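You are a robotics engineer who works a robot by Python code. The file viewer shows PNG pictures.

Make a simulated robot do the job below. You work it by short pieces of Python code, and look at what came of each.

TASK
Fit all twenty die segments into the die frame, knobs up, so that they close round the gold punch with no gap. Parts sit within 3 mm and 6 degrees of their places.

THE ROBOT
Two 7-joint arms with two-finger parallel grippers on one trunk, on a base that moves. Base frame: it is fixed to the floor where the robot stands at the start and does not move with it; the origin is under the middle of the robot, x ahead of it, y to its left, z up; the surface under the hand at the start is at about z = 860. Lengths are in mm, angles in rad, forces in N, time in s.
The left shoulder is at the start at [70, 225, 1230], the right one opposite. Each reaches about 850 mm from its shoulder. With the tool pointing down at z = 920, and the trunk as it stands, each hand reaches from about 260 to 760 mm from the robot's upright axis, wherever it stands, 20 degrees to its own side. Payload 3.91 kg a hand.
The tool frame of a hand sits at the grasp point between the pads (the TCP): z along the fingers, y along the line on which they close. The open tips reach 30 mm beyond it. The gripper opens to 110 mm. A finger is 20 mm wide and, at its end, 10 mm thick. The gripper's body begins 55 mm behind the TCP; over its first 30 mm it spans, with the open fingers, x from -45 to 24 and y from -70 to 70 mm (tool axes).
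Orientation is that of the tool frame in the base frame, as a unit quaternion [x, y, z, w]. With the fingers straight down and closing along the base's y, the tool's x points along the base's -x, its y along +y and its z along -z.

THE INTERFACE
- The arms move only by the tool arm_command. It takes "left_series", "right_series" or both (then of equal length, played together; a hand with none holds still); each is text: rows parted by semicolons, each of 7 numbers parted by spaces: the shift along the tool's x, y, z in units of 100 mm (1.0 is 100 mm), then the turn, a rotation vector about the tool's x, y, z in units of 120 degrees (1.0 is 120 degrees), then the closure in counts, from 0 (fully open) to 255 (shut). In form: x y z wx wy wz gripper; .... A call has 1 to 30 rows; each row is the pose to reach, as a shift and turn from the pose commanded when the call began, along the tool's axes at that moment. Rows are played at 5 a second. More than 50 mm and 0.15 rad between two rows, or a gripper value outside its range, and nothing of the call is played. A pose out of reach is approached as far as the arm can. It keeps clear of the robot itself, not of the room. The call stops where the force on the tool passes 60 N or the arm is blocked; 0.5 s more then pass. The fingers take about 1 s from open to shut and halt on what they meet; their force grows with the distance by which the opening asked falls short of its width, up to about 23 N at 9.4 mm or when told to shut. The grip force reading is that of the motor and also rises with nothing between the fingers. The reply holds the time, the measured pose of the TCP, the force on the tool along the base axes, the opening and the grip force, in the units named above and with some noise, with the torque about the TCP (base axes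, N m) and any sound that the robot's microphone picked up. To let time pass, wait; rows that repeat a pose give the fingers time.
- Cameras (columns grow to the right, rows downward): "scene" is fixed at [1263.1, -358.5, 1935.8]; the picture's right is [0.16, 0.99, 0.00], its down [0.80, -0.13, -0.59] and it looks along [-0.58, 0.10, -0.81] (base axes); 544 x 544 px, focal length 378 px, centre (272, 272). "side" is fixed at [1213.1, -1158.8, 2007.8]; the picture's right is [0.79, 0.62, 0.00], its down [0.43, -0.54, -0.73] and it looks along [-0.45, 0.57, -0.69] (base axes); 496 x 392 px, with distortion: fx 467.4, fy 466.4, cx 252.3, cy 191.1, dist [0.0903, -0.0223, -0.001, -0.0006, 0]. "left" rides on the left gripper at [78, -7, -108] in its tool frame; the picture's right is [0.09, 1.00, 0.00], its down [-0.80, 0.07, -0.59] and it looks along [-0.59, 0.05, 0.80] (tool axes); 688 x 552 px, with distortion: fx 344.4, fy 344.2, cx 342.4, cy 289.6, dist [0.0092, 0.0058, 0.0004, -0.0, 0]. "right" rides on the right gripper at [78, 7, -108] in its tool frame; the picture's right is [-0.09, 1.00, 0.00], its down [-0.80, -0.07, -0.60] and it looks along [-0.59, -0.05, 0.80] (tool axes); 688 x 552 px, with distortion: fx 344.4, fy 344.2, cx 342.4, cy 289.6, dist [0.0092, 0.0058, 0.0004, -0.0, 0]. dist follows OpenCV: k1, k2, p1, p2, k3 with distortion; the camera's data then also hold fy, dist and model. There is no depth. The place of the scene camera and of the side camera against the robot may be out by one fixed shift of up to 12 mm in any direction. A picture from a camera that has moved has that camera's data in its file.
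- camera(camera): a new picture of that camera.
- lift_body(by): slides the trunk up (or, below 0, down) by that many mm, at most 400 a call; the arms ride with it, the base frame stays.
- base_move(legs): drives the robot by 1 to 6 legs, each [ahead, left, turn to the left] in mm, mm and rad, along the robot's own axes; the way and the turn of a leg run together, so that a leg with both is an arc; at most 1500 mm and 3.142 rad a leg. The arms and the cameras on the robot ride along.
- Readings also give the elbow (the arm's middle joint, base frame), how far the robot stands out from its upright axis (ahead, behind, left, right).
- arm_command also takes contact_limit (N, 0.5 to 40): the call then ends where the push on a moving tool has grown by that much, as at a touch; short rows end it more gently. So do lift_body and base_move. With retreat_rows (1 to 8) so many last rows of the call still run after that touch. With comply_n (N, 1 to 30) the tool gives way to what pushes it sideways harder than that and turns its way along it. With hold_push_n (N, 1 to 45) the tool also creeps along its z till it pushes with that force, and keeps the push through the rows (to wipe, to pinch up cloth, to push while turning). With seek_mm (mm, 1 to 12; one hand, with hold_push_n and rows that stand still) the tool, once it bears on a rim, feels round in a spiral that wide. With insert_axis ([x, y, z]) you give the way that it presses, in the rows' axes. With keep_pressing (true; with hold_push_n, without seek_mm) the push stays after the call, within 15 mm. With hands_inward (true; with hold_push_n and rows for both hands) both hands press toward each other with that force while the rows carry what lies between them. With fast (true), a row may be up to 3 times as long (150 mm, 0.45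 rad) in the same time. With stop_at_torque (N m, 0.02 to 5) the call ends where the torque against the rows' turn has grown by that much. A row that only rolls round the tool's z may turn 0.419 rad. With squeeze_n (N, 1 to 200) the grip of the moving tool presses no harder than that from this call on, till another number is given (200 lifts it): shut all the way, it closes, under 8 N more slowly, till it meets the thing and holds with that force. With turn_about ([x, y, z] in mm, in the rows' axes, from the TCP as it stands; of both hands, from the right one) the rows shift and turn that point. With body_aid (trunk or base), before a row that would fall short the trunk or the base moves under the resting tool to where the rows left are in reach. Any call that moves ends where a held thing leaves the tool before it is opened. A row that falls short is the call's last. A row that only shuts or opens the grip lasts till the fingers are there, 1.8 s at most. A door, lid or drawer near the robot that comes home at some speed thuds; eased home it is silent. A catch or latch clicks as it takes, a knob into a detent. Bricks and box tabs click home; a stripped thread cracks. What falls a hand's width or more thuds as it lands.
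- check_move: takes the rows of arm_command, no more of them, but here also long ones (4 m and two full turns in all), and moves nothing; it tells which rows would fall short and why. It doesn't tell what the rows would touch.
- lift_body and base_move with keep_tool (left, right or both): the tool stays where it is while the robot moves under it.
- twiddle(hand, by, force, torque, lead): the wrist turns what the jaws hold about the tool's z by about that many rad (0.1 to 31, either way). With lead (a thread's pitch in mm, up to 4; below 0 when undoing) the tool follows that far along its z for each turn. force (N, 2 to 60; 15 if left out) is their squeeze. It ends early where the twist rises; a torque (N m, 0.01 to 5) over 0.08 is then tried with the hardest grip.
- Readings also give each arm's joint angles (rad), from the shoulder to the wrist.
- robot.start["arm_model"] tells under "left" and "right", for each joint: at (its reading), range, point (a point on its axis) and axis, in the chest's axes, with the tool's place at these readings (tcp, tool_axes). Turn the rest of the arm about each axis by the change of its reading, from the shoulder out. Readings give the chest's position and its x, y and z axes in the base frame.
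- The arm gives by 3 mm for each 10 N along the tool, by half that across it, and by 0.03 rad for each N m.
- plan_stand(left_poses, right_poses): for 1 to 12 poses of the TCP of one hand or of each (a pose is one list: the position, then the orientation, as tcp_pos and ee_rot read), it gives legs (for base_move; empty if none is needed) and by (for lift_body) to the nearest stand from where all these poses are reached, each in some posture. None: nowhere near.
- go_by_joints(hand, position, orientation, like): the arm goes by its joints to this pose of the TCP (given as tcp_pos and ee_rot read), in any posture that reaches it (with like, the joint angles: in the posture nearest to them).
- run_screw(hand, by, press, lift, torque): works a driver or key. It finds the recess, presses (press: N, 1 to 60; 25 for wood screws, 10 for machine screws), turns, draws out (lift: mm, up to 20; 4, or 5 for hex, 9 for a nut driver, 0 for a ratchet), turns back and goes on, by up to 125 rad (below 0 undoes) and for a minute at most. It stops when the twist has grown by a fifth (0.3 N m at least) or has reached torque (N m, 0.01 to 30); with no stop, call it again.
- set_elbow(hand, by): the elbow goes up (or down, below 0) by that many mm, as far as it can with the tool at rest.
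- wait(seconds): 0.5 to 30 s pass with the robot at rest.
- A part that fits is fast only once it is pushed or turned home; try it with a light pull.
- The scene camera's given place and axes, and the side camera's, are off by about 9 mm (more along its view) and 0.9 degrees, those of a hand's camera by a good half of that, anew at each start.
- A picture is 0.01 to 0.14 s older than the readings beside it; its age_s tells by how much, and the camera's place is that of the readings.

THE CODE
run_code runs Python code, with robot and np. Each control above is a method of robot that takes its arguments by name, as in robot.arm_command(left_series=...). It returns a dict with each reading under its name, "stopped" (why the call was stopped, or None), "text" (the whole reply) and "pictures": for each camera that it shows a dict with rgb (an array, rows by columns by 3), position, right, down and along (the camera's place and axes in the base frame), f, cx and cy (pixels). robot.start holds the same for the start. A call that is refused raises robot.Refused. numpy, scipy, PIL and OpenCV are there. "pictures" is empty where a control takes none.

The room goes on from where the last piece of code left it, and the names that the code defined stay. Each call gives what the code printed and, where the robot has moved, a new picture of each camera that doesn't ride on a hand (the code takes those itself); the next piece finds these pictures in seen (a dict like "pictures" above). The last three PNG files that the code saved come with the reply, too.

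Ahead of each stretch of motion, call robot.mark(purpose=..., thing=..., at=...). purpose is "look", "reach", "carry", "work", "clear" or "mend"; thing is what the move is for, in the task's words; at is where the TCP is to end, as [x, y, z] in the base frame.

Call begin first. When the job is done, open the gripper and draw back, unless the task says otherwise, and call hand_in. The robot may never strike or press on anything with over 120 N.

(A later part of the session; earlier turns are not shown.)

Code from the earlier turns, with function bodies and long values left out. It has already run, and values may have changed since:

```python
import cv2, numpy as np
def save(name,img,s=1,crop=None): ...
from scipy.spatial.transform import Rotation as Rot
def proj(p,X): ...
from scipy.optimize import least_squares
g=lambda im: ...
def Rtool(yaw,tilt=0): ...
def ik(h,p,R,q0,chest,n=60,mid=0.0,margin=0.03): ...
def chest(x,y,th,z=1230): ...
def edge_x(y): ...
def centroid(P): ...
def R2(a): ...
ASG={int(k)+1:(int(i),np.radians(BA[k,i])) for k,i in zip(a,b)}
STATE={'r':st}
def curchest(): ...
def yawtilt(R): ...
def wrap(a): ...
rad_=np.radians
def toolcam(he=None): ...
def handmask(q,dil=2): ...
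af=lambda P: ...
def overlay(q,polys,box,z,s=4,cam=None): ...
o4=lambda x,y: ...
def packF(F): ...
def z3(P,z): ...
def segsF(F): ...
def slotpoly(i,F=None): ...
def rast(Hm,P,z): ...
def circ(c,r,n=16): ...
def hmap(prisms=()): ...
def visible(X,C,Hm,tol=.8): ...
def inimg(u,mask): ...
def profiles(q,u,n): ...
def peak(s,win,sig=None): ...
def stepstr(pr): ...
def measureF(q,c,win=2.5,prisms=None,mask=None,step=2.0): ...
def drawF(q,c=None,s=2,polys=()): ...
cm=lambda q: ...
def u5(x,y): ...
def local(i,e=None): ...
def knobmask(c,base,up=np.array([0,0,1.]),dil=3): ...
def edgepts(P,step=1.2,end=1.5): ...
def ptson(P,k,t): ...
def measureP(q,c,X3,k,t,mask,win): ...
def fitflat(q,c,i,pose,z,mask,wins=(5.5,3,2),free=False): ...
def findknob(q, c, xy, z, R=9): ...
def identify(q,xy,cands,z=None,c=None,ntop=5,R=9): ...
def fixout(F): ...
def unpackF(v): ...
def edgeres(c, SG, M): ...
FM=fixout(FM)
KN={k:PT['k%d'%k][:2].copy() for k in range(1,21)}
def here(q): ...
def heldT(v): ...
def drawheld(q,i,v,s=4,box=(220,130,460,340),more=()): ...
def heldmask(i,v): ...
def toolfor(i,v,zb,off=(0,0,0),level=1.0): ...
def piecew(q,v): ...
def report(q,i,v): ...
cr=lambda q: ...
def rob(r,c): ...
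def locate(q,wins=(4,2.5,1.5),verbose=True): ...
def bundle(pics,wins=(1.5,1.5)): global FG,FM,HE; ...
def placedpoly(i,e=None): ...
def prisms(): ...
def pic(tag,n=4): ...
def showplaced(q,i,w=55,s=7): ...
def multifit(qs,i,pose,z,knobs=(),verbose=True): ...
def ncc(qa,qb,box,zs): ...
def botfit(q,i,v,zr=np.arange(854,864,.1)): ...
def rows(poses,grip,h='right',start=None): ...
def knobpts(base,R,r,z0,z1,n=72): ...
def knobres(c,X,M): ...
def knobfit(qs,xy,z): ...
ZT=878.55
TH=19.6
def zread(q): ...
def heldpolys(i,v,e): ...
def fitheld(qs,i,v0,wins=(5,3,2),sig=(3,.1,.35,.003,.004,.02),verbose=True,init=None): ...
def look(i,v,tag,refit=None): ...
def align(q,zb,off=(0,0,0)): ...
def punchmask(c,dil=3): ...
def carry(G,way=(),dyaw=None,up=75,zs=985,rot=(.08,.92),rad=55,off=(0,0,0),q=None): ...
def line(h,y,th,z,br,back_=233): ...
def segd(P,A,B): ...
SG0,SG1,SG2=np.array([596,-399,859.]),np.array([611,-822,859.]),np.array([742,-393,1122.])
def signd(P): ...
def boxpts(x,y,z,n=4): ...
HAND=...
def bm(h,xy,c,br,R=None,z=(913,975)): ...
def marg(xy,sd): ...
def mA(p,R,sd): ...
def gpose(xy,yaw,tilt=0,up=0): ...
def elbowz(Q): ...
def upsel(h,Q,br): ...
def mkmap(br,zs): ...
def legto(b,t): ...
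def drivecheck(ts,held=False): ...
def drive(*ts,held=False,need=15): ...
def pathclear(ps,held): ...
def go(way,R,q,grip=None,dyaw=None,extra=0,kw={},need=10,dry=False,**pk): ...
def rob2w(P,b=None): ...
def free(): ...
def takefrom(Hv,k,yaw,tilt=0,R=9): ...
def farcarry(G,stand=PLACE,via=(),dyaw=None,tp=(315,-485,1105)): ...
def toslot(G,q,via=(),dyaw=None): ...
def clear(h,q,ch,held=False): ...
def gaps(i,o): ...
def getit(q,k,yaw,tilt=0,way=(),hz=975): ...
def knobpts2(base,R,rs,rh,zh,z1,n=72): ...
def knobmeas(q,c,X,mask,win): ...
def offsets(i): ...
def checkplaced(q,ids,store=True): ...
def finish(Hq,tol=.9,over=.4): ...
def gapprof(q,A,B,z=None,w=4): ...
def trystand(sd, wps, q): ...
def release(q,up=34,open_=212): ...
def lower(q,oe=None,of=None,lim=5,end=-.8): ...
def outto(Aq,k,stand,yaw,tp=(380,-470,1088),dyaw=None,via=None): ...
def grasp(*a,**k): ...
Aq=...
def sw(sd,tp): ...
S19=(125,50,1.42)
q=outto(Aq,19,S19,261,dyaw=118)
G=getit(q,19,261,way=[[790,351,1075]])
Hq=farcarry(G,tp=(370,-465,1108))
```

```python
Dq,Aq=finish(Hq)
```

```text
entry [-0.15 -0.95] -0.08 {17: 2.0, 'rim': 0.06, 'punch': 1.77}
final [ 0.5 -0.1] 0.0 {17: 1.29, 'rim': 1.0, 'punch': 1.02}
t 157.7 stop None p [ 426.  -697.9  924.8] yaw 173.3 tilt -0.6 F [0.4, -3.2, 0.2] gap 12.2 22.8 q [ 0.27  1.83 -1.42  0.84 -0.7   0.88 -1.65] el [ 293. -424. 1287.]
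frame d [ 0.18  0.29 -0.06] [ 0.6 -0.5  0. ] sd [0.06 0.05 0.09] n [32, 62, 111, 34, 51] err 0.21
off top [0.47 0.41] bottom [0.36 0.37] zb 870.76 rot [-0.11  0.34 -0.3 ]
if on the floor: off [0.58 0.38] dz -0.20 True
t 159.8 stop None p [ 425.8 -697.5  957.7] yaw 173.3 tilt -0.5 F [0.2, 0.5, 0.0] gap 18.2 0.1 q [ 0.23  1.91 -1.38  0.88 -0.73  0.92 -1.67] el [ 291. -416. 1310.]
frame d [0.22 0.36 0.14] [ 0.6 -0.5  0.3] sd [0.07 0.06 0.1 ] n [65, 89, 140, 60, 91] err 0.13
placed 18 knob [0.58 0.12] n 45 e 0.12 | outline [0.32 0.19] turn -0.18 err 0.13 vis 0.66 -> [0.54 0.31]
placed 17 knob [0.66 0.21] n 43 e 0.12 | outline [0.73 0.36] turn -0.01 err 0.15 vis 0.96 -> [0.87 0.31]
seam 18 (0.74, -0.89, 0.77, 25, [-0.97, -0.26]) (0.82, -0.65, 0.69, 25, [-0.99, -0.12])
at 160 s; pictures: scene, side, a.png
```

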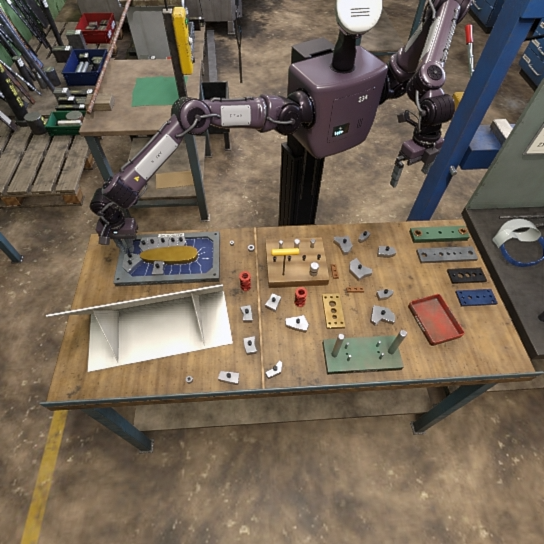

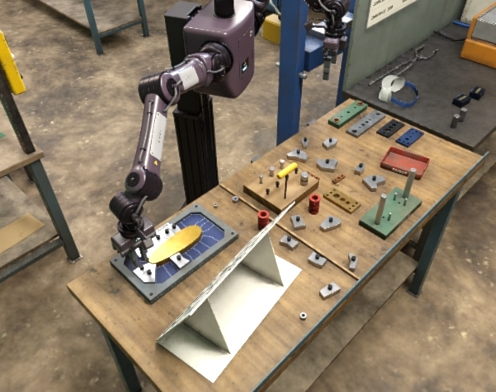

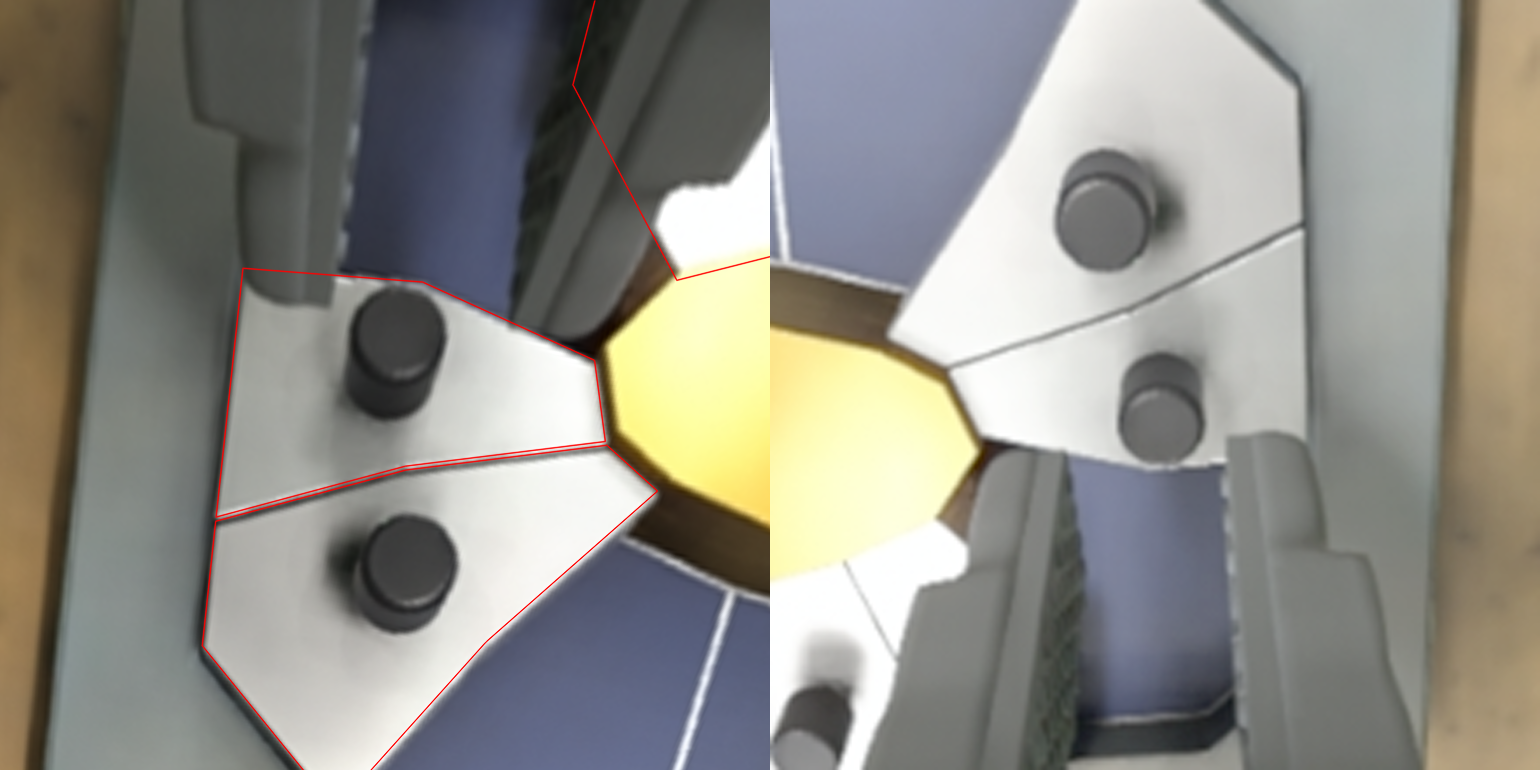

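```python
for sd in [(70,45,.7),(70,45,.8),(70,45,.9),(70,45,1.0)]:
    print(sd,'robot frame',(R2(-sd[2])@(KN[13]-sd[:2])).round(),trystand(np.array(sd),[sw(sd,(380,-470,1088))+[173+np.degrees(sd[2]-.34)-25],(*KN[13],990,166),(*KN[13],913,166)],Aq), np.round(sw(sd,(380,-470,1088))))
print({j:centroid(slotpoly(j)).round(1) for j in range(20)})
```

```text
(70, 45, 0.7) robot frame [ 411. -322.] ok [ 663.  -70. 1088.]
(70, 45, 0.8) robot frame [ 377. -361.] ok [ 672.  -10. 1088.]
(70, 45, 0.9) robot frame [ 339. -397.] ok [ 674.   51. 1088.]
(70, 45, 1.0) robot frame [ 297. -429.] ok [ 671.  111. 1088.]
{0: array([ 378.2, -653.7]), 1: array([ 376.5, -623.7]), 2: array([ 377.9, -587.4]), 3: array([ 381.4, -553.2]), 4: array([ 383.7, -525.4]), 5: array([ 387.1, -499.8]), 6: array([ 393.7, -455.9]), 7: array([ 423.2, -447.2]), 8: array([ 445. , -445.2]), 9: array([ 487.2, -450.5]), 10: array([ 496.7, -486.7]), 11: array([ 496.8, -521.1]), 12: array([ 493.9, -553.8]), 13: array([ 488.7, -579.9]), 14: array([ 486.1, -607. ]), 15: array([ 481.3, -636.5]), 16: array([ 476.8, -670.2]), 17: array([ 455.3, -696.7]), 18: array([ 425.8, -698.1]), 19: array([ 381.8, -688.3])}
at 160 s; pictures: scene, side
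```

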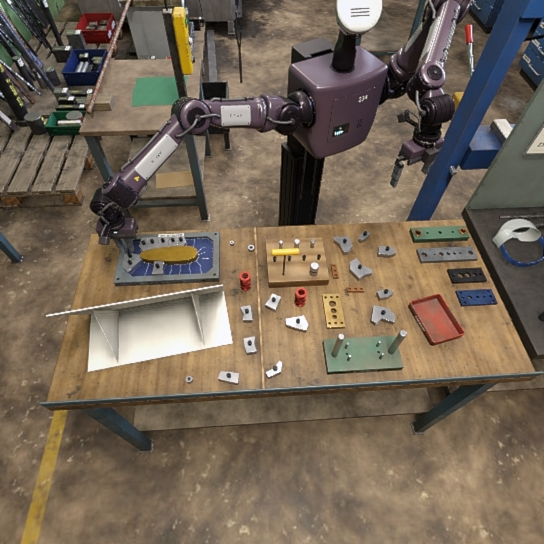

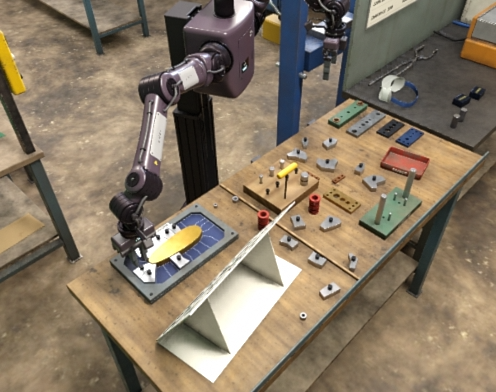

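```python
q=outto(Aq,13,(70,45,.88),166,tp=(345,-440,1088))
if q is not None:
    G=getit(q,13,166)
    if G is not None: save('a.png',drawheld(G,19,G['v']))
```

```text
rows 14 clear (30, 'T', 'hand') q7 end -0.21
t 163.7 stop None p [ 538.6 -256.  1088.7] yaw 146.5 tilt 0.3 F [0.1, -0.6, 0.3] gap 29.5 0.0 q [ 0.2   2.26 -0.25  2.09 -1.2   0.57 -0.18] el [ 265. -369. 1417.]
drive clearance {'left': (94, 'screen', 'hand', 1170), 'right': (26, 'T', 'hand', 1059)} edge 302
t 165.7 stop None p [ 631.7   29.1 1088.2] yaw 177.4 tilt 0.1 F [-0.2, 0.3, 0.0] gap 29.5 0.0 q [ 0.2   2.26 -0.25  2.09 -1.2   0.57 -0.18] el [ 457. -209. 1418.]
[68.2, 47.6, 0.875]
knob [590.5  63.8] [(19, 31, 0.1, 4.8), (6, 120, 0.52, 3.7), (9, 207, 0.7, 3.0), (16, 35, 1.1, 1.6), (16, 283, 1.13, 1.7)] inset 0.31 err 0.10 vis 1.00 knob local [ 0.1 -0.2]
rows 7 clear (87, 'pin4', 'hand') q7 end 0.20
t 168.2 stop None p [590.9  63.2 914.2] yaw 166.1 tilt -0.2 F [0.5, -0.8, -0.1] gap 12.6 22.9 q [-0.32  1.96 -0.1   2.15 -1.01  0.08  0.19] el [ 537. -177. 1331.]
prior [ 0.   -0.2  35.52] [   0.      0.19 -135.27]
held xyz [-0.21 -0.2  35.51] rx ry th [   0.09    0.21 -135.23] ins [0.37] n [203, 116, 18] err [0.16] knob near/far px [(nan, 0.16)]
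at 168 s; pictures: scene, side, a.png
```

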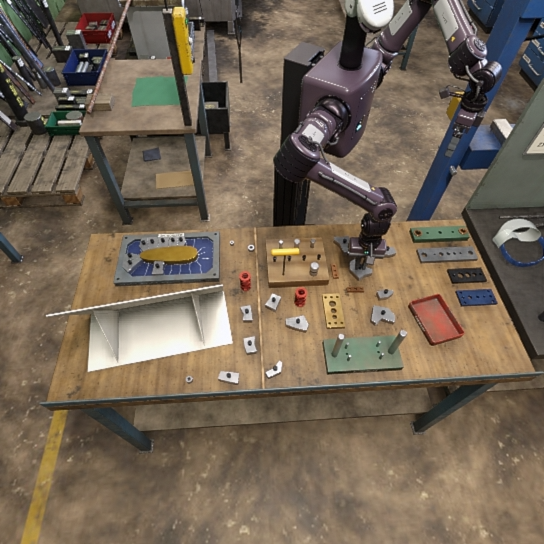

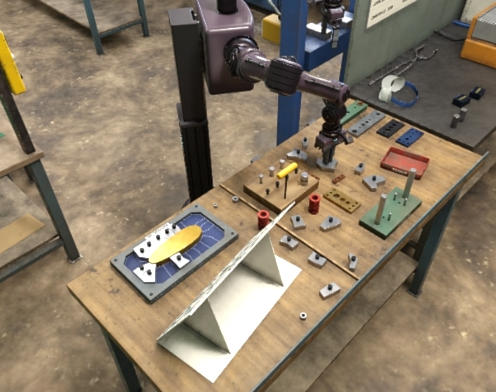

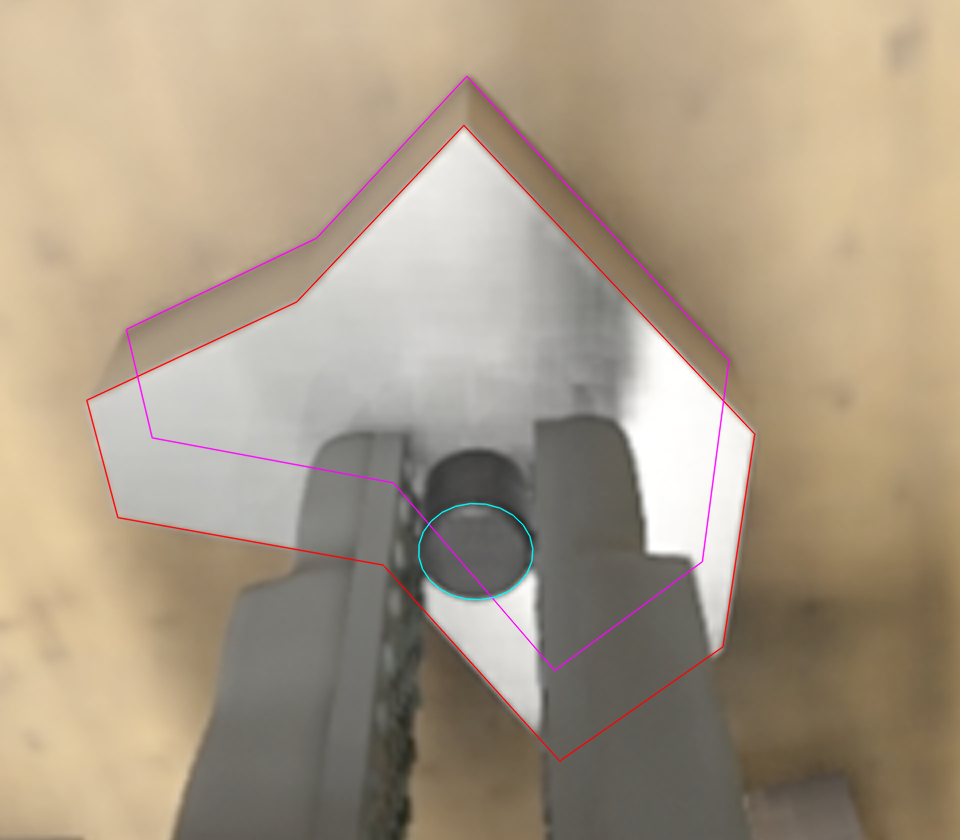

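```python
Hq=farcarry(G,tp=(350,-455,1112))
if Hq is not None: save('a.png',drawheld(Hq,19,Hq['v'])); offsets(19)
```

```text
rows 7 clear (93, 'pin4', 'hand') q7 end -0.06
t 170.1 stop None p [ 640.5   24.1 1112.3] yaw 165.6 tilt 0.1 F [0.1, -0.3, -5.3] gap 12.6 23.4 q [ 0.21  2.32 -0.25  2.04 -1.21  0.65 -0.03] el [ 444. -200. 1428.]
drive clearance {'left': (93, 'screen', 'hand', 1170), 'right': (26, 'T', 'held', 1059)} edge 302
t 172.1 stop None p [ 552.4 -262.3 1112.7] yaw 135.4 tilt 0.2 F [-0.4, 0.4, -5.6] gap 12.6 23.3 q [ 0.21  2.32 -0.24  2.04 -1.21  0.65 -0.02] el [ 270. -359. 1432.]
[70.8, 48.2, 0.352]
rows 14 clear (26, 'T', 'held') q7 end -1.07
t 175.3 stop None p [ 381.  -689.3  955.3] yaw 135.4 tilt 0.2 F [-0.1, -0.4, -5.5] gap 12.6 22.7 q [ 0.56  2.04 -1.64  1.06 -0.75  0.8  -1.07] el [ 249. -422. 1331.]
frame d [ 0.43 -0.43  0.6 ] [-0.7 -1.6  1.9] sd [0.08 0.06 0.12] n [84, 79, 129, 57, 87] err 0.16
held xyz [-0.17 -0.18 35.57] rx ry th [   0.14    0.22 -135.48] ins [0.39 0.32] n [201, 116, 19] err [0.24, 0.25] knob near/far px [(nan, 0.02), (nan, 0.13)]
held xyz [-0.03 -0.17 35.48] rx ry th [   0.07    0.25 -135.74] ins [0.39] n [195, 115, 19] err [0.19] knob near/far px [(nan, -0.01)]
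off top [-0.09 -0.37] bottom [ 0.08 -0.39] zb 900.51 rot [-0.08 -0.5  -0.09]
entry [-0.42 -0.57] 0.06 {18: 1.51, 'rim': 0.34, 0: 1.42, 'punch': 1.53}
final [ 0.03 -0.1 ] 0.02 {18: 1.3, 'rim': 0.95, 0: 1.0, 'punch': 0.89}
at 175 s; pictures: scene, side, a.png
```

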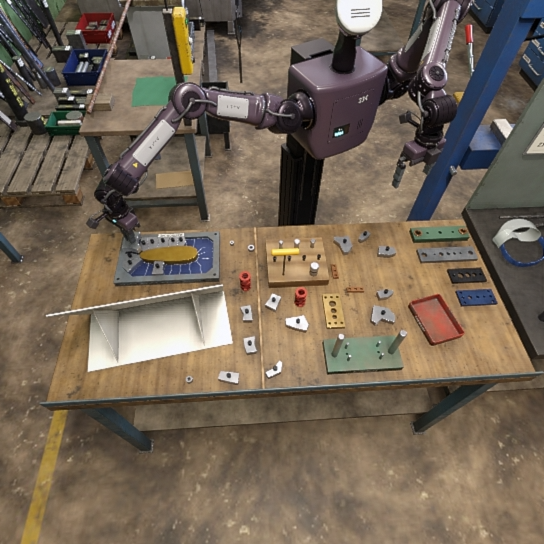

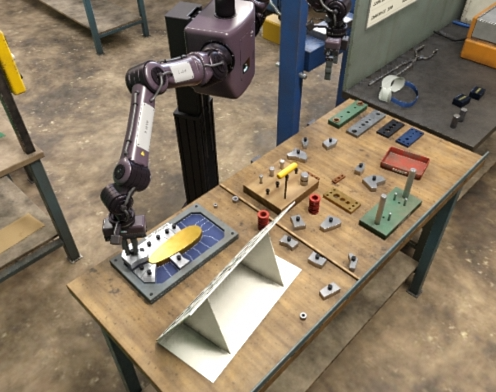

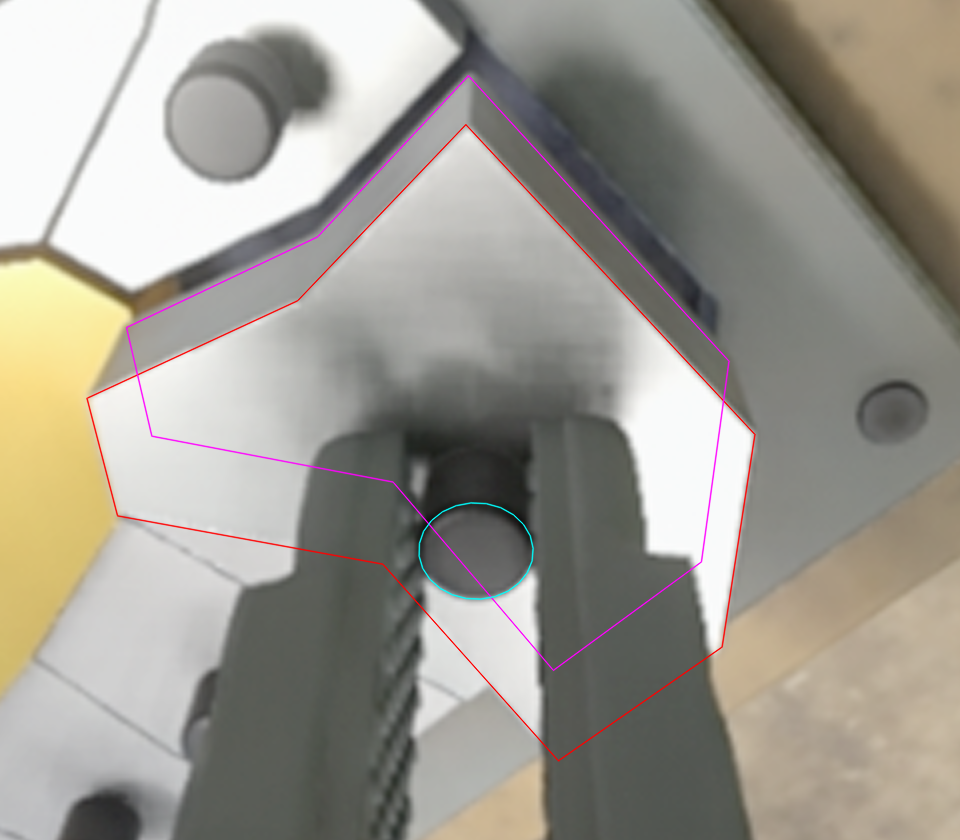

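```python
Dq,Aq=finish(Hq)
```

```text
entry [-0.42 -0.57] 0.06 {18: 1.51, 'rim': 0.34, 0: 1.42, 'punch': 1.53}
final [ 0.03 -0.1 ] 0.02 {18: 1.3, 'rim': 0.95, 0: 1.0, 'punch': 0.89}
t 177.7 stop None p [ 382.7 -688.4  926.6] yaw 135.3 tilt -0.4 F [0.2, -0.1, -5.0] gap 12.6 23.0 q [ 0.6   1.98 -1.7   1.03 -0.71  0.78 -1.05] el [ 258. -429. 1312.]
frame d [ 0.24 -0.19  0.33] [-0.4 -0.4  0.5] sd [0.07 0.05 0.11] n [50, 44, 119, 30, 57] err 0.19
off top [-0.08 -0.03] bottom [-0.12  0.01] zb 871.08 rot [ 0.1   0.1  -0.05]
if on the floor: off [-0.13  0.03] dz 0.12 True
t 179.7 stop None p [ 382.4 -688.9  959. ] yaw 135.3 tilt -0.5 F [-0.4, -0.8, 0.0] gap 18.6 0.0 q [ 0.52  2.04 -1.62  1.05 -0.76  0.82 -1.07] el [ 252. -421. 1333.]
frame d [-0.04 -0.09  0.02] [ 0.7 -1.  -0.2] sd [0.08 0.06 0.13] n [87, 83, 148, 52, 94] err 0.15
placed 19 knob [-0.  -0.2] n 44 e 0.08 | outline [-0.07 -0.16] turn -0.24 err 0.11 vis 0.80 -> [-0.1  -0.04]
placed 18 knob [0.62 0.06] n 45 e 0.10 | outline [0.54 0.04] turn -0.39 err 0.10 vis 0.93 -> [0.54 0.31]
seam 19 (1.37, -0.12, 0.92, 25, [-1.0, 0.08]) (1.2, -0.37, 0.84, 25, [-0.91, 0.41])
seam 0 (0.92, 0.25, 0.66, 24, [0.25, 0.97]) (1.56, 0.19, 0.89, 12, [-0.47, 0.88])
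at 180 s; pictures: scene, side, a.png
```

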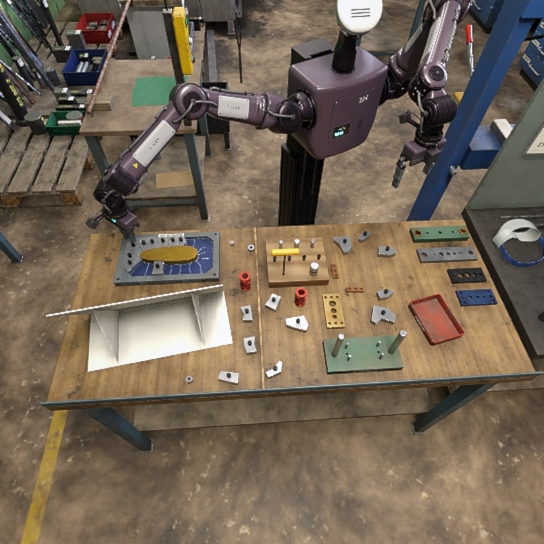

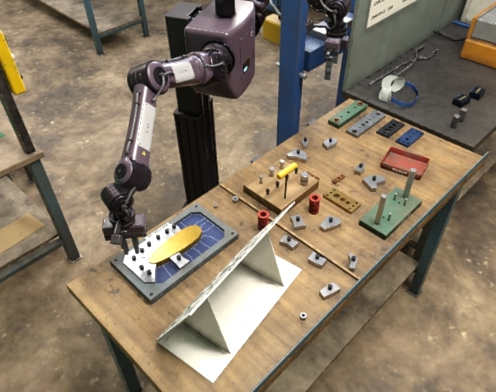

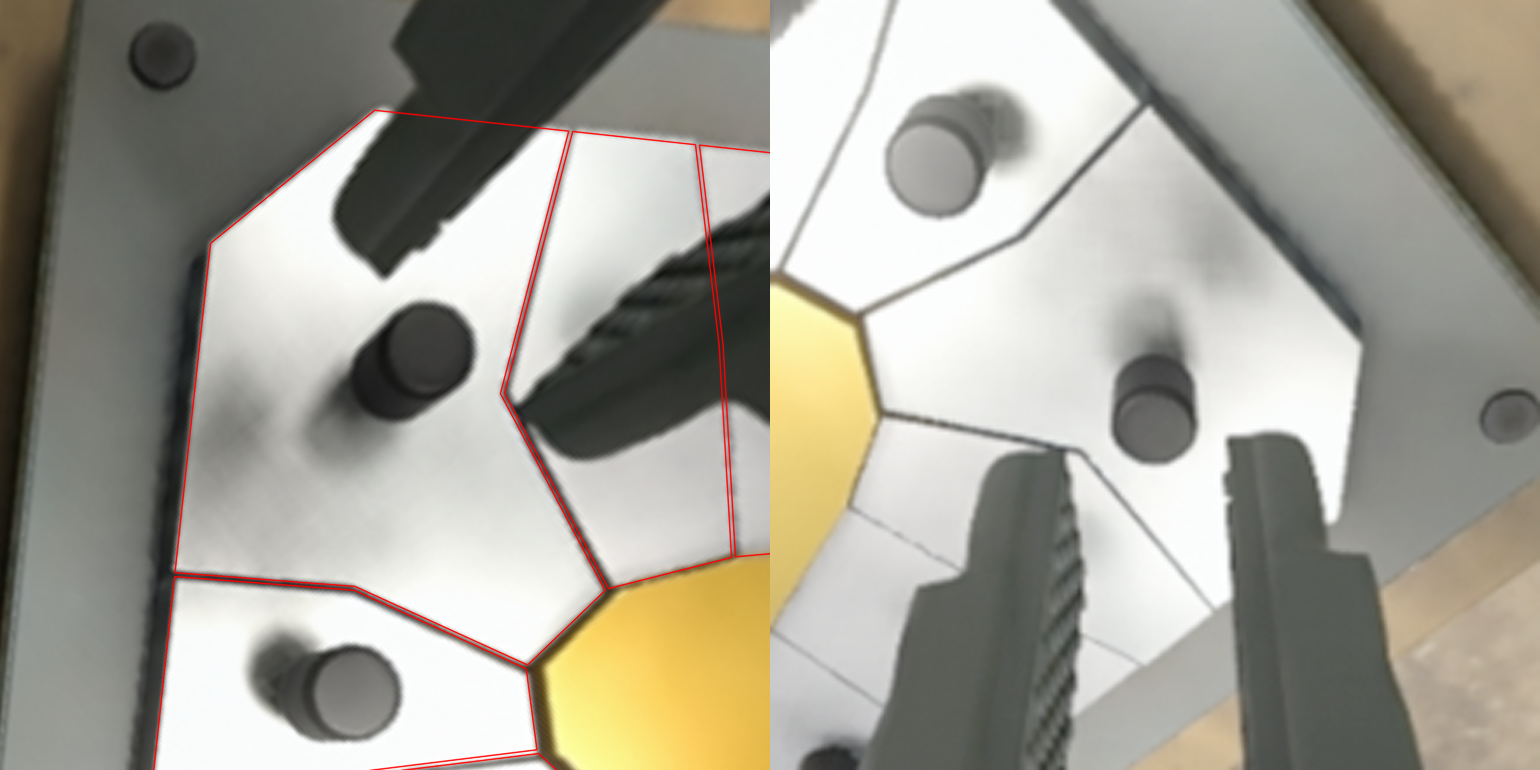

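```python
print(np.round(HAND.min(0)),np.round(HAND.max(0)),len(HAND))
print({k:(KN[k].round(1),ASG[k][0],round(np.degrees(ASG[k][1]))) for k in (4,5,6,7,8,10,11,12,14,17,18)})
```

```text
[ -45.  -70. -130.] [98. 70. 30.] 390
{4: (array([ 696. , -336.7]), 5, 8), 5: (array([ 803.6, -343.2]), 12, 189), 6: (array([ 892.2, -410.4]), 15, 80), 7: (array([ 669.9, -247.8]), 11, 327), 8: (array([ 755.8, -186.3]), 16, 108), 10: (array([ 892.7, -279.2]), 7, 204), 11: (array([474.1,  44.4]), 9, 6), 12: (array([450.2, 127.1]), 13, 314), 14: (array([529.9, 183.3]), 10, 251), 17: (array([699.3, 117.3]), 8, 187), 18: (array([771.3,  81.7]), 6, 343)}
at 180 s; pictures: none, as the robot has not moved
```

```python
def simstand(sd,wps,q,held=False):
    b=np.array(STATE['r']['robot x, y, heading']);a=b[2]-sd[2];p0,R0_=here(q);qq=np.array(STATE['r']['right_joint angles'])
    pp=np.r_[sd[:2]+R2(-a)@(p0[:2]-b[:2]),p0[2]];py=yawtilt(R0_)[0]-a;pt_=yawtilt(R0_)[1];ch=chest(*(sd[:2]+R2(sd[2])@[6,-3]),sd[2],STATE['r']['chest position'][2]);out=[]
    for m,w in enumerate(wps):
        p=np.array(w[:3],float);y=rad_(w[3]);tl=rad_(w[4]) if len(w)>4 else 0;o=[]
        for u in np.arange(1,9)/8:
            qq,e=ik('right',pp+(p-pp)*u-ch[1]@[3.5,0,-2.5],Rtool(py+(y-py)*u,pt_+(tl-pt_)*u),qq,ch,n=25,margin=0);o.append(clear('right',qq,ch,held)[:3])
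        pp,py,pt_=p,y,tl
        if m: out.append((min(o),round(e)))
    return out,qq.round(2)
print(SG0,SG1,SG2)
for sd in [(134,0,.75),(134,0,.9),(137,35,.75),(137,35,.9),(120,-80,.8),(120,-80,1.0)]:
    sd=np.array(sd,float)
    for yaw in (164,-16):
        y0=135+np.degrees(sd[2]-.35);W=[sw(sd,(380,-470,1088))+[(y0+yaw)/2],(850,-330,1040,yaw),(*KN[6],985,yaw),(*KN[6],913,yaw)]
        print(sd,yaw,(R2(-sd[2])@(KN[6]-sd[:2])).round(),trystand(sd,W,Aq)[:60],*simstand(sd,W,Aq))
```

```text
[ 596. -399.  859.] [ 611. -822.  859.] [ 742. -393. 1122.]
[134.     0.     0.75] 164 [ 275. -817.] ok [((43, 'sign', 'hand'), 0), ((48, 'sign', 'hand'), 0), ((35, 'sign', 'fore'), 0)] [-1.15  1.91 -0.22  0.62 -0.37  1.06 -0.53]
[134.     0.     0.75] -16 [ 275. -817.] ok [((46, 'sign', 'hand'), 0), ((34, 'sign', 'hand'), 0), ((35, 'sign', 'fore'), 0)] [-1.15  1.91 -0.22  0.62 -0.37  1.06  2.61]
[134.    0.    0.9] 164 [ 150. -849.] ok [((43, 'sign', 'hand'), 0), ((48, 'sign', 'hand'), 0), ((42, 'sign', 'fore'), 0)] [-0.83  1.72 -0.54  0.55 -0.43  1.09 -0.65]
[134.    0.    0.9] -16 [ 150. -849.] ok [((46, 'sign', 'hand'), 0), ((34, 'sign', 'hand'), 0), ((44, 'sign', 'fore'), 0)] [-0.89  1.71 -0.47  0.53 -0.47  1.09  2.45]
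[137.    35.     0.75] 164 [ 249. -841.] ort: row 4 (row 4: joint 1 at its end (1 is at the shoulder) [((43, 'sign', 'hand'), 0), ((48, 'sign', 'hand'), 0), ((20, 'sign', 'fore'), 22)] [-1.15  1.87 -0.37  0.58 -0.07  1.14 -0.33]
[137.    35.     0.75] -16 [ 249. -841.] ort: row 4 (row 4: joint 1 at its end (1 is at the shoulder) [((46, 'sign', 'hand'), 0), ((34, 'sign', 'hand'), 0), ((19, 'sign', 'fore'), 25)] [-1.15  1.87 -0.46  0.59  0.15  1.14  3.  ]
[137.   35.    0.9] 164 [ 121. -868.] ok [((43, 'sign', 'hand'), 0), ((48, 'sign', 'hand'), 0), ((15, 'sign', 'fore'), 8)] [-1.15  1.64 -0.5   0.41  0.22  1.19 -0.13]
[137.   35.    0.9] -16 [ 121. -868.] ok [((46, 'sign', 'hand'), 0), ((34, 'sign', 'hand'), 0), ((27, 'sign', 'fore'), 8)] [-1.15  1.65 -0.41  0.42 -0.04  1.2   2.78]
[120.  -80.    0.8] 164 [ 301. -784.] ok [((41, 'sign', 'hand'), 0), ((48, 'sign', 'hand'), 0), ((39, 'sign', 'fore'), 0)] [-1.04  1.91 -0.06  0.72 -0.75  0.9  -0.74]
[120.  -80.    0.8] -16 [ 301. -784.] ok [((46, 'sign', 'hand'), 0), ((34, 'sign', 'hand'), 0), ((40, 'sign', 'fore'), 0)] [-1.12  1.9   0.08  0.66 -0.86  0.88  2.3 ]
[120. -80.   1.] 164 [ 139. -828.] ok [((43, 'sign', 'hand'), 0), ((48, 'sign', 'hand'), 0), ((47, 'sign', 'fore'), 0)] [-0.29  1.7  -0.79  0.61 -0.86  0.9  -0.93]
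[120. -80.   1.] -16 [ 139. -828.] ok [((46, 'sign', 'hand'), 0), ((34, 'sign', 'hand'), 0), ((47, 'sign', 'fore'), 0)] [-0.37  1.68 -0.68  0.58 -0.91  0.89  2.16]
at 180 s; pictures: scene, side
```

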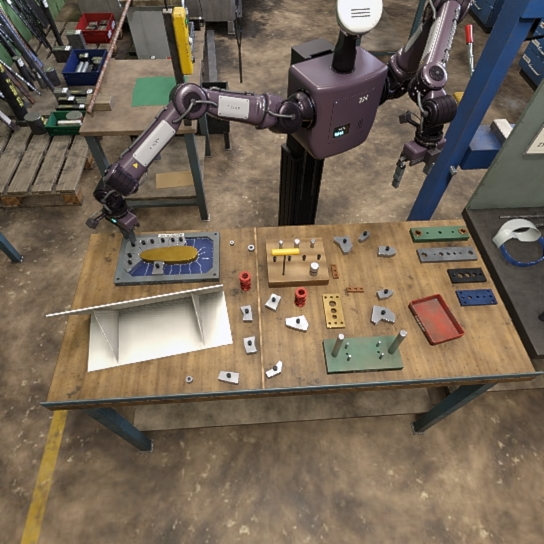

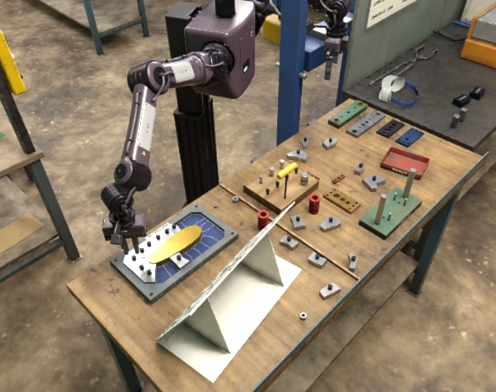

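```python
S6=np.array((122,-60,.95));print(round(edge_x(-60)-122))
tp=(140,-800,1200);w=rob2w(tp);print(w,sw(S6,tp))
p,R=here(Aq)
go([p+[5,2,70],np.r_[w[:2]+[-20,-8],w[2]-50],w],Rtool(rad_(131)),Aq,grip=186,dry=True,rad=90)
W=[sw(S6,tp)+[131+34],(885,-410,1120,164),(*KN[6],985,164),(*KN[6],913,164)]
print(trystand(S6,W,Aq),*simstand(S6,W,Aq))
W=[sw(S6,tp)+[131+34],sw(S6,(140,-800,1230))+[165]]
print(trystand(S6,W,Aq),*simstand(S6,W,Aq))
im=seen['side']['rgb'].copy();c=seen['side']
im=cv2.resize(im,None,fx=3,fy=3,interpolation=cv2.INTER_CUBIC)
pts=np.array([SG0,SG1,SG1+SG2-SG0,SG2]);cv2.polylines(im,[((proj(c,pts)+.5)*3).astype(np.int32)],True,(255,0,0),1)
c=seen['scene'];im2=cv2.resize(c['rgb'].copy(),None,fx=3,fy=3,interpolation=cv2.INTER_CUBIC);cv2.polylines(im2,[((proj(c,pts)+.5)*3).astype(np.int32)],True,(255,0,0),1)
save('a.png',np.hstack([im[520:1170,400:1150],im2[650:1300,100:950]]))
```

```text
239
[ 478.03659812 -654.47940994 1200.        ] [np.float64(854.1680363564427), np.float64(-411.46830090059456), np.float64(1200.0)]
rows 8 clear (209, 'sign', 'hand') q7 end -1.04
NOT RUN every row is in reach
ok [((91, 'sign', 'hand'), 0), ((78, 'sign', 'hand'), 0), ((44, 'sign', 'fore'), 0)] [-0.51  1.75 -0.72  0.68 -0.63  0.97 -0.73]
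ok [((104, 'sign', 'hand'), 0)] [-0.24  2.29 -1.23  0.72 -0.89  1.54 -1.03]
at 180 s; pictures: scene, side, a.png
```

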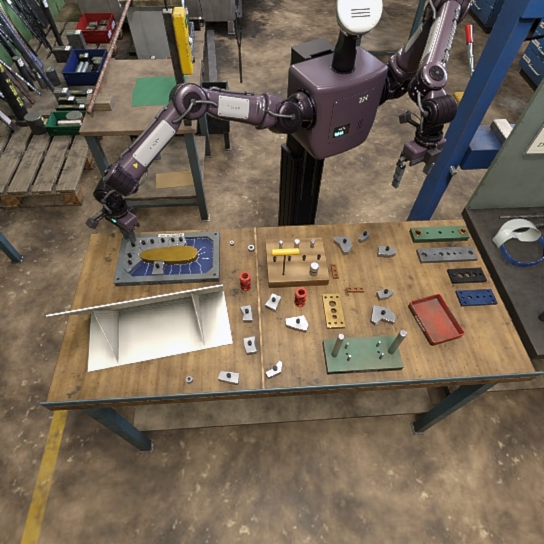

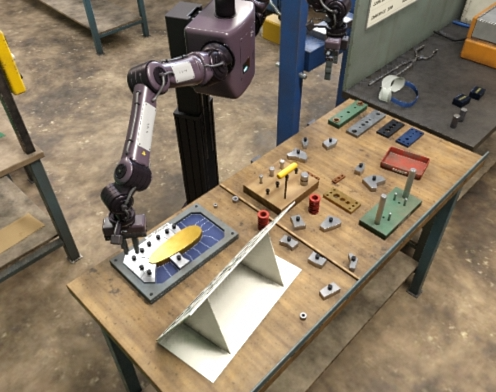

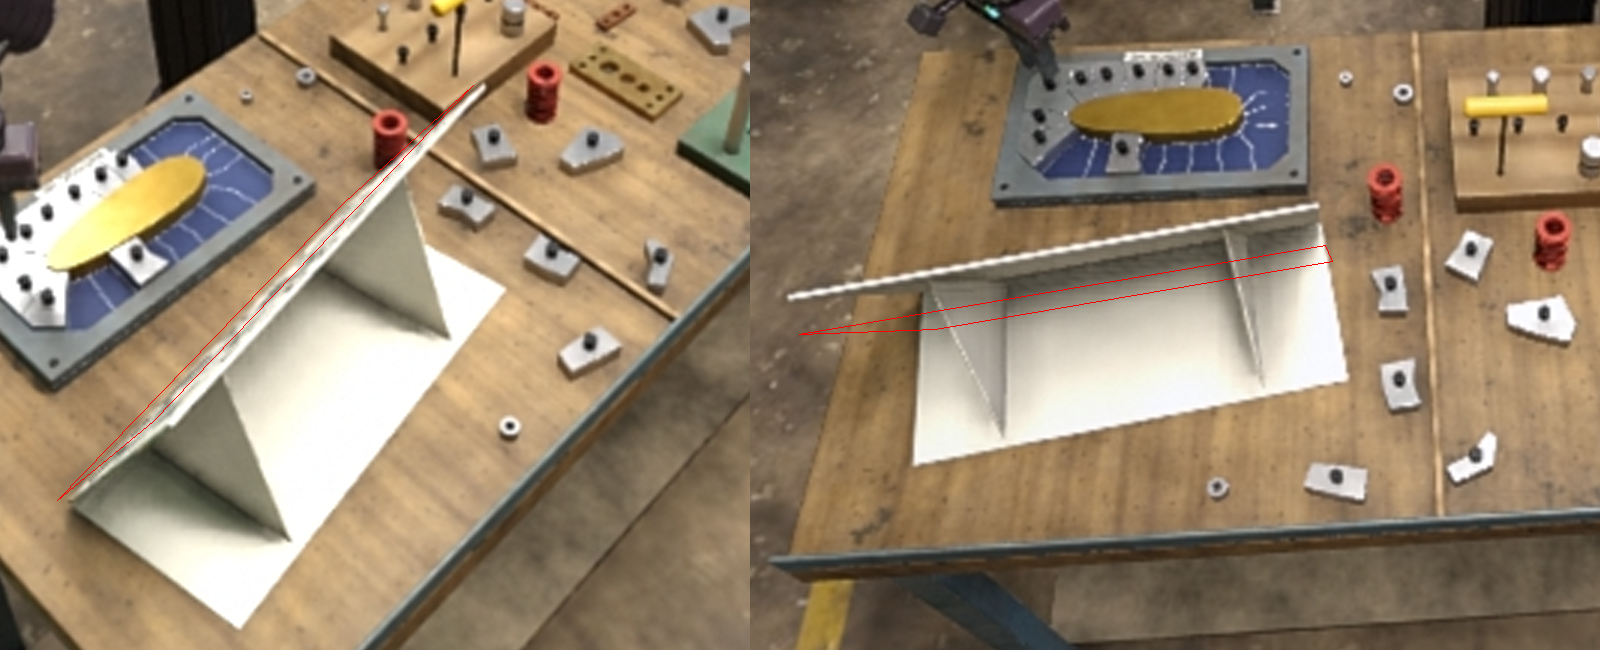

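```python
# knobs picked in the crop (3x)
sc=lambda x,y:((x-750+100)/3-.33,(y+650)/3-.33); sd_=lambda x,y:((x+400)/3-.33,(y+520)/3-.33)
zk=ZT+9;zf=FM['Z'][0]+TH+9
W3=np.array([[*KN[4],zk],[*KN[5],zk],[*KN[7],zk],[*KN[8],zk],[*KN[6],zk],[*KN[10],zk],[*centroid(slotpoly(14)),zf],[*centroid(slotpoly(17)),zf],[*centroid(slotpoly(4)),zf]])
us=np.array([sc(*a) for a in [(1390,283),(1399,379),(1471,249),(1544,313),(1336,476),(1475,455),(1123,147),(1039,136),(1193,69)]])
ud=np.array([sd_(*a) for a in [(467,195),(553,249),(494,134),(593,139),(590,341),(660,251),(137,252),(48,297),(122,161)]])
def camadj(c,a):
    c=dict(c);Rr=Rot.from_rotvec(a[3:6]).as_matrix();c['position']=np.array(c['position'])+a[:3]
    for k in('right','down','along'): c[k]=Rr@np.array(c[k])
    return c
CA={}
for nm,u in(('scene',us),('side',ud)):
    s=least_squares(lambda a:np.r_[(proj(camadj(seen[nm],a),W3)-u).ravel()/.5,a[:3]/12,a[3:]/.016],np.zeros(6),x_scale=[10]*3+[.01]*3);CA[nm]=s.x
    print(nm,s.x.round(3),(proj(camadj(seen[nm],s.x),W3)-u).round(1).tolist())
cs,cd=camadj(seen['scene'],CA['scene']),camadj(seen['side'],CA['side'])
for nm,a,b in (('top left corner',sc(1318,206),sd_(485,88)),('top right corner',sc(788,297),sd_(170,425))):
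    s=least_squares(lambda X:np.r_[proj(cs,X[None])[0]-a,proj(cd,X[None])[0]-b],np.array([740.,-500,1120]));print(nm,s.x.round(),s.fun.round(1))
```

```text
scene [  9.742  -0.998 -14.825   0.004  -0.02   -0.001] [[-0.2, -0.1], [-0.7, -0.0], [-0.4, 0.1], [-0.2, -0.1], [0.5, 0.3], [0.5, 0.1], [-0.3, 0.2], [0.4, -0.0], [0.3, -0.3]]
side [ 0.957  7.128 -4.202 -0.008  0.011  0.002] [[-0.2, 0.2], [-0.8, 0.1], [-0.1, 0.4], [-0.4, -0.4], [0.7, -0.6], [0.5, 0.6], [0.1, 0.5], [-0.0, -0.1], [0.3, -0.7]]
top left corner [ 743. -392. 1119.] [ 0.   0.2 -0.1 -0.2]
top right corner [ 762. -812. 1122.] [-0.  -0.4  0.2  0.3]
at 180 s; pictures: none, as the robot has not moved
```

```python
robot.mark(purpose='reach',thing='die segment',at=[*KN[6].round(1).tolist(),913])
r=go([p+[5,2,70],np.r_[w[:2]+[-20,-8],w[2]-50],w],Rtool(rad_(131)),Aq,grip=186,rad=90)
if r is not None:
    pic('raised',1);q=drive(S6)
    if q is not None:
        q=pic('see6');a=identify(q,KN[6],free(),R=12);save('id.png',a['im']);save('a.png',g(q['rgb']))
```

```text
rows 8 clear (209, 'sign', 'hand') q7 end -1.04
t 182.0 stop None p [ 480.  -654.7 1198.5] yaw 130.7 tilt -0.1 F [0.0, 1.0, -0.1] gap 29.6 0.0 q [-0.16  2.31 -1.18  0.83 -0.91  1.4  -1.  ] el [ 330. -351. 1413.]
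drive clearance {'left': (174, 'screen', 'hand', 1171), 'right': (47, 'sign', 'hand', 1172)} edge 239
t 184.2 stop None p [ 853.5 -415.6 1200.1] yaw 164.9 tilt -0.2 F [0.3, -0.2, 0.0] gap 29.6 0.2 q [-0.17  2.31 -1.18  0.83 -0.9   1.4  -1.  ] el [ 560. -243. 1413.]
[124.5, -66.5, 0.949]
knob [ 891.2 -413.2] [(15, 83, 0.14, 4.6), (15, 269, 0.74, 2.8), (15, 258, 0.77, 2.8), (5, 82, 0.86, 2.6), (8, 339, 0.92, 3.0)] inset 0.41 err 0.14 vis 1.00 knob local [-0.2 -0.1]
at 184 s; pictures: scene, side, id.png, a.png
```

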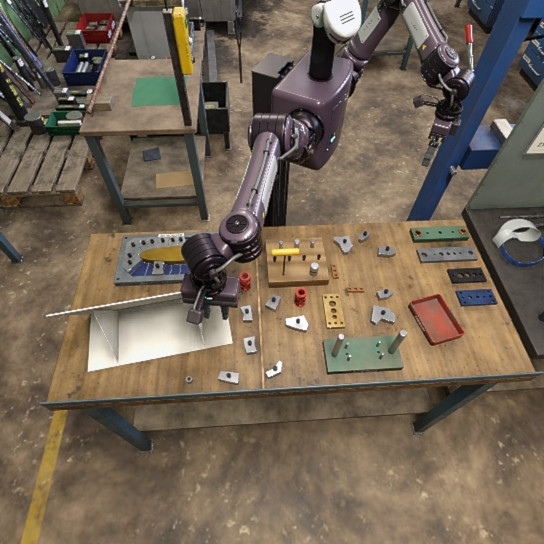

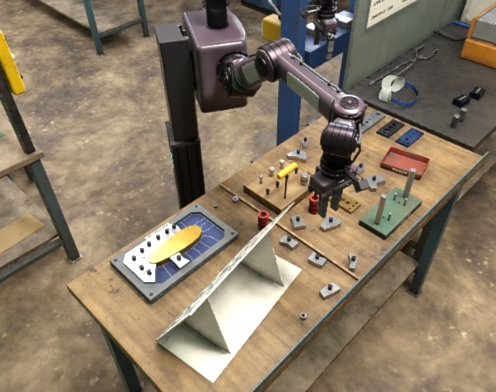

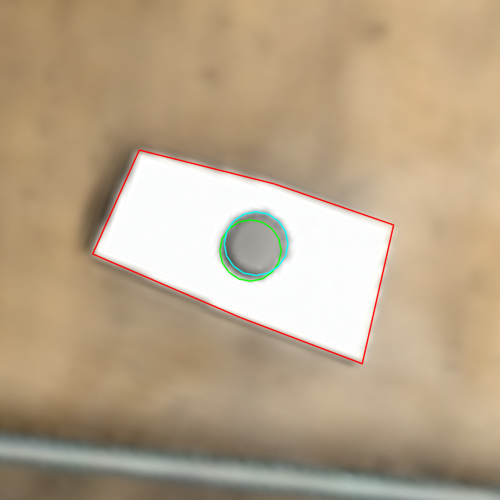

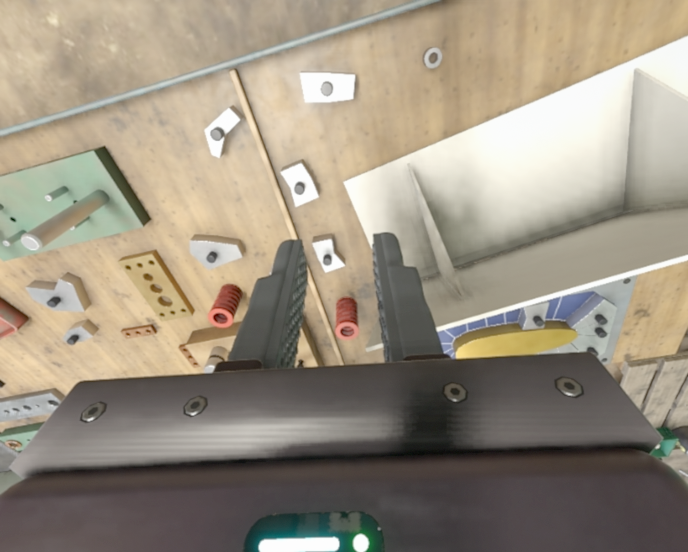

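```python
KN[6]=a['pose'][:2].copy();ASG[6]=(15,a['pose'][2])
for k in (10,5,8):
    b=identify(q,KN[k],free(),R=10);print(k,KN[k],ASG[k])
    if k==10 and b['slot']==7: KN[10]=b['pose'][:2].copy();ASG[10]=(7,b['pose'][2])
r=go([[886,-413,1130],[*KN[6],1040],[*KN[6],990]],Rtool(rad_(167)),q,rad=70)
if r is not None:
    Hv=pic('hover6');print(clear('right',STATE['r']['right_joint angles'],curchest()))
    go([gpose(KN[6],167)[0]],Rtool(rad_(167)),Hv,dry=True)
```

```text
knob [ 892.9 -281.7] [(7, 207, 0.12, 4.7), (5, 295, 0.72, 2.0), (13, 306, 0.78, 2.4), (8, 29, 0.93, 2.2), (13, 133, 1.07, 1.8)] inset 0.27 err 0.12 vis 0.93 knob local [-0.2  0.1]
10 [ 892.66444011 -279.21797151] (7, np.float64(3.5604716740684323))
knob [ 804.6 -342.2] [(12, 190, 0.11, 4.9), (11, 184, 0.51, 3.9), (11, -1, 0.59, 3.3), (12, 10, 0.66, 3.1), (5, 192, 0.66, 3.2)] inset 0.17 err 0.09 vis 0.98 knob local [-0.1  0. ]
5 [ 803.56713835 -343.20932745] (12, np.float64(3.3020534866627234))
knob [ 757.3 -186.8] [(16, 108, 0.13, 3.2), (10, 61, 0.8, 1.9), (9, 267, 0.82, 1.7), (10, 240, 0.89, 1.7), (16, 260, 0.94, 1.6)] inset 0.20 err 0.13 vis 1.00 knob local [-0.1  0.1]
8 [ 755.79688937 -186.33136033] (16, np.float64(1.8778740551548128))
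rows 7 clear (82, 'sign', 'hand') q7 end -0.87
t 186.8 stop None p [ 889.6 -415.3  990.5] yaw 167.0 tilt -0.0 F [0.0, 0.2, -1.8] gap 29.6 0.0 q [-0.2   1.92 -0.96  0.79 -0.75  1.02 -0.86] el [ 594. -284. 1314.]
(83, 'sign', 'hand', 961)
rows 4 clear (42, 'sign', 'fore') q7 end -0.75
NOT RUN every row is in reach
at 187 s; pictures: scene, side
```

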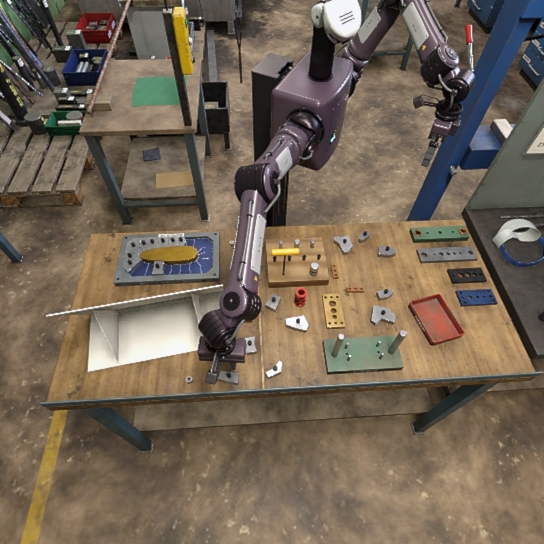

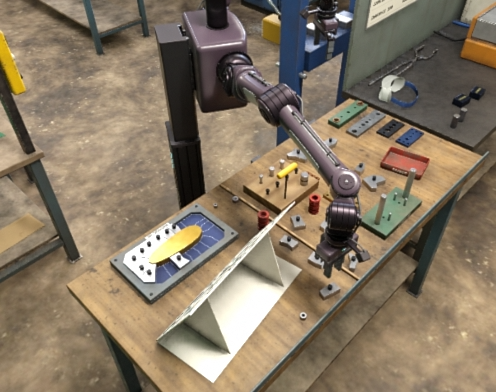

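```python
G=takefrom(Hv,6,167)
if G is not None: save('a.png',drawheld(G,15,G['v']));print(clear('right',STATE['r']['right_joint angles'],curchest()))
```

```text
knob [ 890.4 -413. ] [(15, 83, 0.13, 3.8), (15, 257, 0.84, 2.1), (8, 340, 0.87, 2.0), (5, 258, 0.87, 2.0), (5, 83, 0.89, 1.8)] inset 0.32 err 0.13 vis 0.96 knob local [0.3 0.1]
rows 6 clear (42, 'sign', 'fore') q7 end -0.76
t 189.7 stop None p [ 890.2 -414.   911.1] yaw 167.0 tilt -0.4 F [0.0, 0.3, 0.5] gap 12.5 23.0 q [-0.44  1.78 -0.78  0.73 -0.6   0.96 -0.75] el [ 606. -286. 1269.]
prior [ 0.   -0.2  32.68] [  0.     0.32 -83.57]
held xyz [-0.42 -0.12 32.64] rx ry th [ -0.01   0.38 -83.67] ins [0.27] n [111, 66, 19] err [0.25] knob near/far px [(nan, -0.27)]
(41, 'sign', 'fore', 882)
at 190 s; pictures: scene, side, a.png
```

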